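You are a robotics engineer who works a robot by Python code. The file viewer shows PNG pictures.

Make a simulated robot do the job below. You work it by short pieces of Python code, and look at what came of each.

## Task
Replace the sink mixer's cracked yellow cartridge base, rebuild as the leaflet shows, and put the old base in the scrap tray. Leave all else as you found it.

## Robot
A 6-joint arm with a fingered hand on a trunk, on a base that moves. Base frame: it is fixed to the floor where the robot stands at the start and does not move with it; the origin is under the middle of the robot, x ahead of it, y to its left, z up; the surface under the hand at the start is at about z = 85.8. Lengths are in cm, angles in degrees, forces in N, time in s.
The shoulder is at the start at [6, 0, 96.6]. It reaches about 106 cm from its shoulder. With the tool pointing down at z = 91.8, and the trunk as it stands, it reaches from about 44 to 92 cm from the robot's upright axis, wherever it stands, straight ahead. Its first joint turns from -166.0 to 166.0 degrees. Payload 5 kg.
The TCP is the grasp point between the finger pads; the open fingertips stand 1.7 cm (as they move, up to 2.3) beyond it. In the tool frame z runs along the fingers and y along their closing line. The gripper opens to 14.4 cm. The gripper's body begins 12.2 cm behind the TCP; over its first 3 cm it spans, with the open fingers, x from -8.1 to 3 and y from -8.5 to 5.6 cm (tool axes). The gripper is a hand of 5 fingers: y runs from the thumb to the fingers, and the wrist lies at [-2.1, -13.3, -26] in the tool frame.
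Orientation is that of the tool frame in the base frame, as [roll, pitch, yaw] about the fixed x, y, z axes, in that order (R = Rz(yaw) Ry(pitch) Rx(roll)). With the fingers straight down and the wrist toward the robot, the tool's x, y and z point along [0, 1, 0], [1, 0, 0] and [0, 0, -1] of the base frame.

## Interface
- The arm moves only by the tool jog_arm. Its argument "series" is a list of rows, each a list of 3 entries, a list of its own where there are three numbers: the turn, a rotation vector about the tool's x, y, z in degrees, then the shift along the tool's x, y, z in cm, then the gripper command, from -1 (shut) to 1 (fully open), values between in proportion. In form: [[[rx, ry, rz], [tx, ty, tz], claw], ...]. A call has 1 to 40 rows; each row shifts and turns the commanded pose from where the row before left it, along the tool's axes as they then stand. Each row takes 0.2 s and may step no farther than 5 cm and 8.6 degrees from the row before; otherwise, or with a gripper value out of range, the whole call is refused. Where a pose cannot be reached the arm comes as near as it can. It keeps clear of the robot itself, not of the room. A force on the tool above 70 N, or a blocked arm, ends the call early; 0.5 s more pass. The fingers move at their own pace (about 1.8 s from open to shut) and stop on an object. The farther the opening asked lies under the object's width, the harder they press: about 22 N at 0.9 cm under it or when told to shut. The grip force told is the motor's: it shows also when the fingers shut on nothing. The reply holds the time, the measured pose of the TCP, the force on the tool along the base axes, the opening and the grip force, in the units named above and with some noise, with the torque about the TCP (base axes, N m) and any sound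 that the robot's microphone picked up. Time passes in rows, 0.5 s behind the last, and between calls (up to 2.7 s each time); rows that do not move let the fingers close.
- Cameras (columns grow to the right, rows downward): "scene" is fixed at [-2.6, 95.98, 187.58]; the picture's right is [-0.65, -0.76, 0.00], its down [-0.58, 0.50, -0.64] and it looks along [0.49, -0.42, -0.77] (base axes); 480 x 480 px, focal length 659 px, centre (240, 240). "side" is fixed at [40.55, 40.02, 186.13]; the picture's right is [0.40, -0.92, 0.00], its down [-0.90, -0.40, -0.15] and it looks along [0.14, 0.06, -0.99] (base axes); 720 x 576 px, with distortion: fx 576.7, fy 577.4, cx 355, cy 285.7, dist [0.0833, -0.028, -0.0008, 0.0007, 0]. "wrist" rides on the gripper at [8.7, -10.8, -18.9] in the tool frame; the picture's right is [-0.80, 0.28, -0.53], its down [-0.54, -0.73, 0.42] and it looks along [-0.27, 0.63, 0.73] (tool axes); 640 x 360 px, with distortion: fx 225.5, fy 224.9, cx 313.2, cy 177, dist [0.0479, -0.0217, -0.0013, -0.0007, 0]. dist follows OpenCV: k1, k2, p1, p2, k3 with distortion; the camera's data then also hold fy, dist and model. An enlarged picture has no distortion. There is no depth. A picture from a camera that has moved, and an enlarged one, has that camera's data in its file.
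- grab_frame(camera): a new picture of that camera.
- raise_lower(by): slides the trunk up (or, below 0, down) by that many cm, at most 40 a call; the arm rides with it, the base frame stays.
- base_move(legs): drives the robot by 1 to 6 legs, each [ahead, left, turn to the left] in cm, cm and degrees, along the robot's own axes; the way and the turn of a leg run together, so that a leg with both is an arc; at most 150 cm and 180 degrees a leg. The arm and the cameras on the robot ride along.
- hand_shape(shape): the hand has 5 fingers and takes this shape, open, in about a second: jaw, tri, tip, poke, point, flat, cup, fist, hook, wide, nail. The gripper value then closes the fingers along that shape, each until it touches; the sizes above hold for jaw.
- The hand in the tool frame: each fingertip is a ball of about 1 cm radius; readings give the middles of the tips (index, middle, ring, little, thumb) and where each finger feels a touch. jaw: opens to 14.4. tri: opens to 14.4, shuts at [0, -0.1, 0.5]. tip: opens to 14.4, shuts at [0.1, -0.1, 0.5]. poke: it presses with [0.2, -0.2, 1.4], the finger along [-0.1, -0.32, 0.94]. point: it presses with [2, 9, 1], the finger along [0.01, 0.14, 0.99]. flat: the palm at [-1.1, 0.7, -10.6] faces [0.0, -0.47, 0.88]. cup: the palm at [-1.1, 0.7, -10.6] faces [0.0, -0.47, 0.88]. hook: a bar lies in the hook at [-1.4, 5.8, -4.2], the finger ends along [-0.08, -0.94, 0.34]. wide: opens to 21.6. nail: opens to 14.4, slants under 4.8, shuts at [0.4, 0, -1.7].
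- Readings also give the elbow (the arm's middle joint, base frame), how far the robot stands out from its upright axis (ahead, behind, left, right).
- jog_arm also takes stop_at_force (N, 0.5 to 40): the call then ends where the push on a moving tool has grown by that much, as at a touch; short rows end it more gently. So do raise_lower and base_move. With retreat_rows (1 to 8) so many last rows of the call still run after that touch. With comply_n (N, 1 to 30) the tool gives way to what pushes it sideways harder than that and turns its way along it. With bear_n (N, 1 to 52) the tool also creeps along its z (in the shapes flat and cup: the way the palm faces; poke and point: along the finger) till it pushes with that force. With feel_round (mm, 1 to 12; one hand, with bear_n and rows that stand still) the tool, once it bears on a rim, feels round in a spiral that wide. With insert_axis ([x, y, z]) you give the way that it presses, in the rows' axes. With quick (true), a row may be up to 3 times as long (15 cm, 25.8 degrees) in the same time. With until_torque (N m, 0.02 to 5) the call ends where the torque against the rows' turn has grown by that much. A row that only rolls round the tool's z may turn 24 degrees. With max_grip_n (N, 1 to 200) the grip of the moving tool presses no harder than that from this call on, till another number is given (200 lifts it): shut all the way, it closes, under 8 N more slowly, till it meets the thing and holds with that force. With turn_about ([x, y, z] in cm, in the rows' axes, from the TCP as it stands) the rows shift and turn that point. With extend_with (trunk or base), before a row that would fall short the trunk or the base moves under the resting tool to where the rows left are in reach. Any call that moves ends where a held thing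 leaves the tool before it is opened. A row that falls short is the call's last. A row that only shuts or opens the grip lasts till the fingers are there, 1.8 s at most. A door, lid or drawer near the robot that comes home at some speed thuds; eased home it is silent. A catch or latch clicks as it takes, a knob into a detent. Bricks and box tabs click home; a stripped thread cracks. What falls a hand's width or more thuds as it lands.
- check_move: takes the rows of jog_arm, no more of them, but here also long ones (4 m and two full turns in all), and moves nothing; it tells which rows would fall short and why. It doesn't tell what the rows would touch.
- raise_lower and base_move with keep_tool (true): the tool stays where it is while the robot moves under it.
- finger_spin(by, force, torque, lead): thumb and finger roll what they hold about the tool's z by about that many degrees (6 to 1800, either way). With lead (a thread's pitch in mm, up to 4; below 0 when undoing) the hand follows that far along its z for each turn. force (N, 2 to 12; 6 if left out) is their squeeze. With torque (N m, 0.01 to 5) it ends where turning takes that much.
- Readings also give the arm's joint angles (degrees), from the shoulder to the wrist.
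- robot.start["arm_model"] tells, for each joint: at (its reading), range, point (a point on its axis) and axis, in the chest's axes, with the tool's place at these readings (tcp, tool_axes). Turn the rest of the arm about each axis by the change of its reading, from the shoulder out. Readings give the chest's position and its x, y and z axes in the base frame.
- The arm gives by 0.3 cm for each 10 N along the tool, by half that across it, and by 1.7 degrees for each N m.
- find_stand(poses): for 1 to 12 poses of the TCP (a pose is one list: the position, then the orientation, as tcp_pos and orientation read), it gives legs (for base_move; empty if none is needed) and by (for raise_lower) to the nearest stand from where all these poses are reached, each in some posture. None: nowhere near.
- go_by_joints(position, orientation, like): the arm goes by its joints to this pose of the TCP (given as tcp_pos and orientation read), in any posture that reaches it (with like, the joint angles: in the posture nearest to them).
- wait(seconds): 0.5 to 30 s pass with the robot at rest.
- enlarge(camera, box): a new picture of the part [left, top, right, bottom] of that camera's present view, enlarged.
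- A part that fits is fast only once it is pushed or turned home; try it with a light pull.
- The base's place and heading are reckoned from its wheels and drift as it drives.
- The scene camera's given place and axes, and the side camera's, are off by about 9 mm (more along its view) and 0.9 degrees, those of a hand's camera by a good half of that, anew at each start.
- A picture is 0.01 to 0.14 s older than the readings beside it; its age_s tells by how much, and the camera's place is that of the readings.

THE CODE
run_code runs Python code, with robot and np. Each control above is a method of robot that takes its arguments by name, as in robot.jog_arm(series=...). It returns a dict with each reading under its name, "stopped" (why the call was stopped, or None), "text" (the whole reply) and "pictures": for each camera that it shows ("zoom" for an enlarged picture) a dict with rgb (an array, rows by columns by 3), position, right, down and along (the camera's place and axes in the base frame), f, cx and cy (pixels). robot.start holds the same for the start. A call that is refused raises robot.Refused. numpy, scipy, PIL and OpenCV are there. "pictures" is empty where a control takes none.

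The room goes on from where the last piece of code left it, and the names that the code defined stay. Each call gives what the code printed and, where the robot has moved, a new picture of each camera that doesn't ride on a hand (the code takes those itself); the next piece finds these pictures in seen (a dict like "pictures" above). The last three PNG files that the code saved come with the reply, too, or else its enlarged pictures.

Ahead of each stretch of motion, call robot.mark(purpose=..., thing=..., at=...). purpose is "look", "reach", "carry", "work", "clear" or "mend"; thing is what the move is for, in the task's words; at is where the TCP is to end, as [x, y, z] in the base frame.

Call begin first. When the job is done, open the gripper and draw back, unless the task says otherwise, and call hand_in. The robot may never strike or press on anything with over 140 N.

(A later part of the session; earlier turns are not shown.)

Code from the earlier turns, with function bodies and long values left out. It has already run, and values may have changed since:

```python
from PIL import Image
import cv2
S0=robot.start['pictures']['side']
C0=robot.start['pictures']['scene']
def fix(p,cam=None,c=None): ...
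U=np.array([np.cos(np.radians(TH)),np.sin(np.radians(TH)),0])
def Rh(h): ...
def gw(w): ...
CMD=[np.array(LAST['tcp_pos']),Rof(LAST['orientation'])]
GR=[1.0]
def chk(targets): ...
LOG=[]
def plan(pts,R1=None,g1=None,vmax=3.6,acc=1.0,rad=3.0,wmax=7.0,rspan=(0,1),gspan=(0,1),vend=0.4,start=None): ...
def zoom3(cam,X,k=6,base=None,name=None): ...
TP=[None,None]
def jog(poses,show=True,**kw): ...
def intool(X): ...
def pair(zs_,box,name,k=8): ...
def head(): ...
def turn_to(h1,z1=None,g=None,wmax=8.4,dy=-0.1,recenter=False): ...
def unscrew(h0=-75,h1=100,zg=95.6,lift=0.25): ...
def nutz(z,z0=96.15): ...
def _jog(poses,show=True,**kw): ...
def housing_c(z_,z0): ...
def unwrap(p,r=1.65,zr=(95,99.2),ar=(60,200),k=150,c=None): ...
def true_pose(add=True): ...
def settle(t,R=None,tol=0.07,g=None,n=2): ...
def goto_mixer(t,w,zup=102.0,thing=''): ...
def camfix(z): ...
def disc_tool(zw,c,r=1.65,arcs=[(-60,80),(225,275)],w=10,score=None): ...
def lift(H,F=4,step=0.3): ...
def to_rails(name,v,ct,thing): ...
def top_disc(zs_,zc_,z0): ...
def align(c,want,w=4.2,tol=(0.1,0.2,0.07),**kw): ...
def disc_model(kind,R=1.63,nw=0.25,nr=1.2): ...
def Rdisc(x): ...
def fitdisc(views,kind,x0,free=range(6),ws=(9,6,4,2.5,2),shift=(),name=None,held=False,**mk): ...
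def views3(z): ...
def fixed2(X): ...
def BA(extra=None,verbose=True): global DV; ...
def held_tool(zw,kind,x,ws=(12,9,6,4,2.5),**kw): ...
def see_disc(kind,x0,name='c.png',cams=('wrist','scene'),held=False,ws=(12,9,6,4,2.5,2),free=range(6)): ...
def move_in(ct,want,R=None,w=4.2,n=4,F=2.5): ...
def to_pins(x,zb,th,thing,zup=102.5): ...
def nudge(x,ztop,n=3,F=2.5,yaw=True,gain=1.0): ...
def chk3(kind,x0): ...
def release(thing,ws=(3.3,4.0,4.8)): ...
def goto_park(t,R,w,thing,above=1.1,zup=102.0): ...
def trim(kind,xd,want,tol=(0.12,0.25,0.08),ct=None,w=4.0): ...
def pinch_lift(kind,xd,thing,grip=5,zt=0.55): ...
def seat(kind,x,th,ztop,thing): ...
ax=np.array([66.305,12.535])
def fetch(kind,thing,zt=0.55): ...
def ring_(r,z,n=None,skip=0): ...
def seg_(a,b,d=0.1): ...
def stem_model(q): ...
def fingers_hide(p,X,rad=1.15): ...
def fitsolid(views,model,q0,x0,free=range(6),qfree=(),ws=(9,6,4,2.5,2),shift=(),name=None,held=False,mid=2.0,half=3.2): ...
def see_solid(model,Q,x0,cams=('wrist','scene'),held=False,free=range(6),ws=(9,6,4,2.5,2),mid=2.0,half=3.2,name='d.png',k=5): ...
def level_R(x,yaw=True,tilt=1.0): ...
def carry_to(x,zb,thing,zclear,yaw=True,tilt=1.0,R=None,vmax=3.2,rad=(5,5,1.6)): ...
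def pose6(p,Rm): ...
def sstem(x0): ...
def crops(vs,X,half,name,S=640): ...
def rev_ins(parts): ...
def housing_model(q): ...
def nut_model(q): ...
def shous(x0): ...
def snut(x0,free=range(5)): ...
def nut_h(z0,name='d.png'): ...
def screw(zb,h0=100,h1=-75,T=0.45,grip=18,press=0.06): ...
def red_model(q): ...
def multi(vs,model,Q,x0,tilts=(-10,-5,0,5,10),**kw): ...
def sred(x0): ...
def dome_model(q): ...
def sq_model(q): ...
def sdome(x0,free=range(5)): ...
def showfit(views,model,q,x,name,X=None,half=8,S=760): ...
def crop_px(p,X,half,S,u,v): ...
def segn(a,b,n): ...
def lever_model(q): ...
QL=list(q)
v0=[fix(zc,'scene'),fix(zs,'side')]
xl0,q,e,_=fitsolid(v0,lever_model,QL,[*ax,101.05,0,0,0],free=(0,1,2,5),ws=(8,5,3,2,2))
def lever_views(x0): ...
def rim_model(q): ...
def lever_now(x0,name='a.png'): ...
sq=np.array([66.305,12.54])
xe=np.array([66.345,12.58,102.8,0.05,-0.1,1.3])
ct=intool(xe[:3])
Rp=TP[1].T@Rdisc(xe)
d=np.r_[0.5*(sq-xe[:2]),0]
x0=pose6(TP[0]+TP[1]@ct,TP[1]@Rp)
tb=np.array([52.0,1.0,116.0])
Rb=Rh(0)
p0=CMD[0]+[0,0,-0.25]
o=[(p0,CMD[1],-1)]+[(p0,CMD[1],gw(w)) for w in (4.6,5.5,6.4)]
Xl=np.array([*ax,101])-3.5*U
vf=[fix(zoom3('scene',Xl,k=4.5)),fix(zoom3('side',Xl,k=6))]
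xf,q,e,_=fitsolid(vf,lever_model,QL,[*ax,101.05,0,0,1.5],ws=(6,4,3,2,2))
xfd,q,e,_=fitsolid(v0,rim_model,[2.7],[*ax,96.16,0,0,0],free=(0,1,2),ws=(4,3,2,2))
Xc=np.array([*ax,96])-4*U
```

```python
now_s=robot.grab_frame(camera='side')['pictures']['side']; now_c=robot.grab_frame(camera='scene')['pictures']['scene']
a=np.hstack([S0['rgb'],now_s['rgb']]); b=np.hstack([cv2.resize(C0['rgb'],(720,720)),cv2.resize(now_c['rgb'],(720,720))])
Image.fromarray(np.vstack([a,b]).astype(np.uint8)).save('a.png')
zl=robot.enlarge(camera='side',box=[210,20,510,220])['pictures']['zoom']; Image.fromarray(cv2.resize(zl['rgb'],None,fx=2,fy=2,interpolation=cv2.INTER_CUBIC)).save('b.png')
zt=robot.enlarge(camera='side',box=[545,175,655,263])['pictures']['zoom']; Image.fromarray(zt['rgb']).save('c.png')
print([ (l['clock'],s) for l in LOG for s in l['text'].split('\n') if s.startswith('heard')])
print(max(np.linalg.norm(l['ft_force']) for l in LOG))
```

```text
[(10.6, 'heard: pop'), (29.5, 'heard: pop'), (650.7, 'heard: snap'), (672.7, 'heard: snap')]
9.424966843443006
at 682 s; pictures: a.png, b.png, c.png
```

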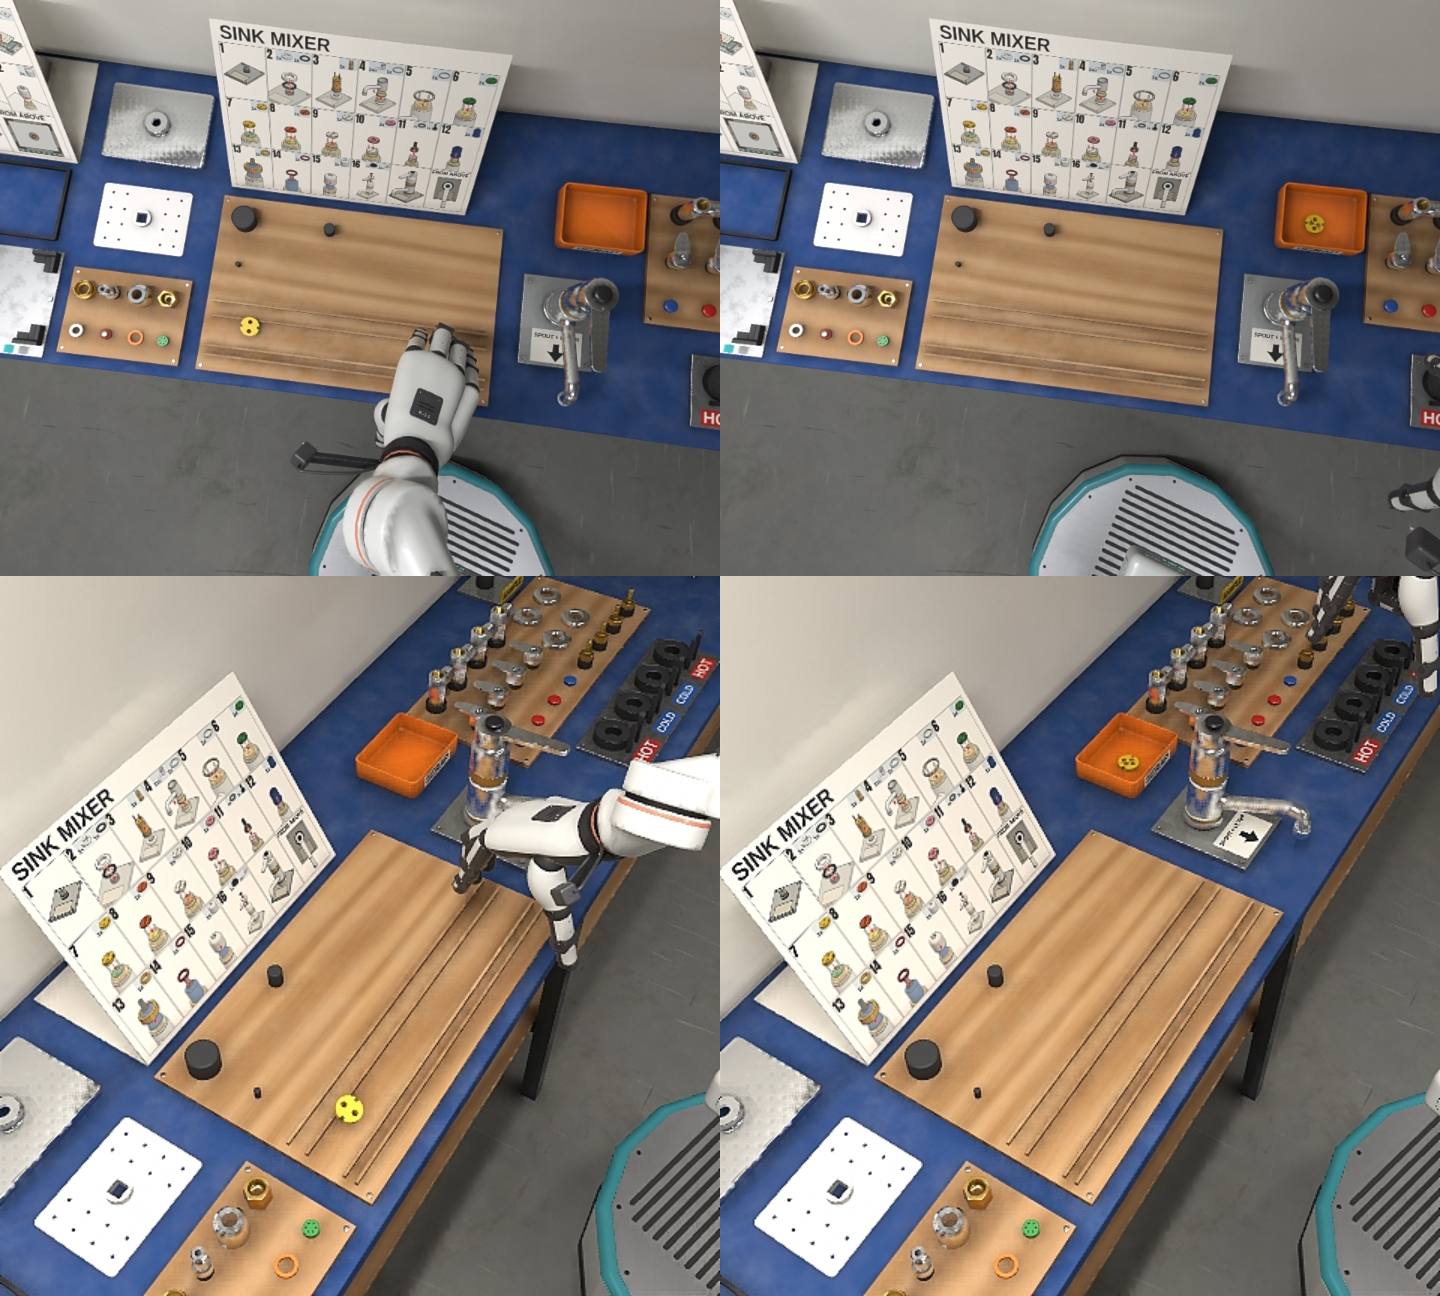

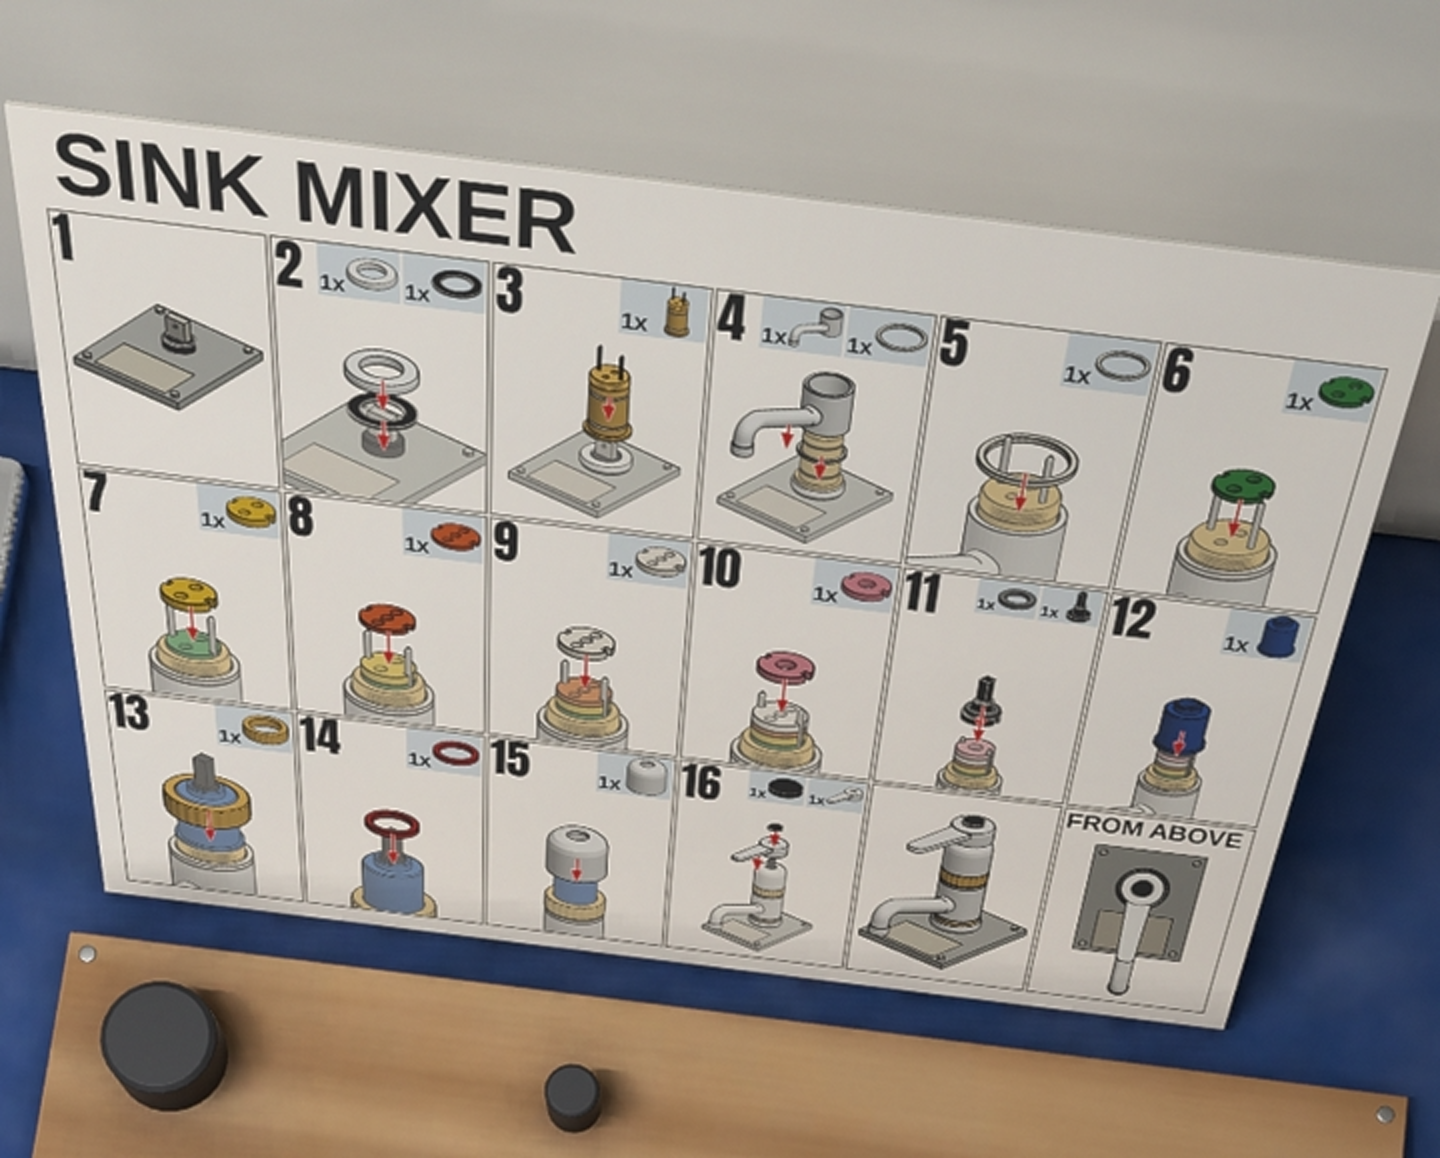

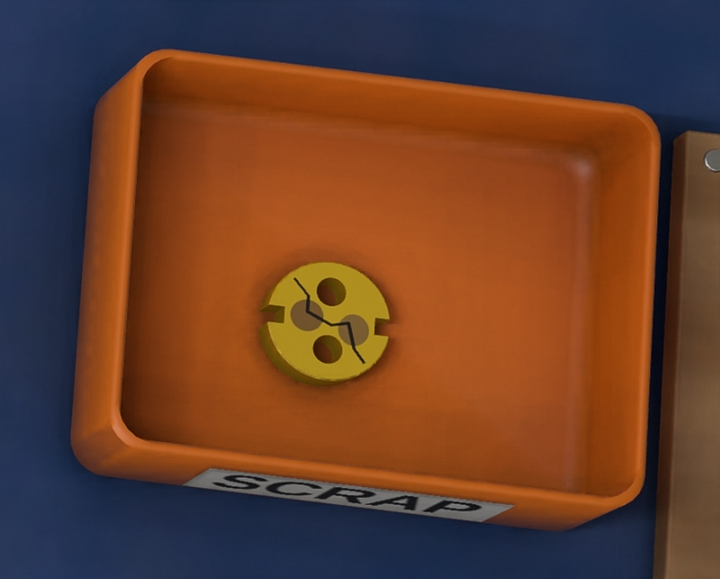

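Request:
hand_in()

```text
Handed in.
```

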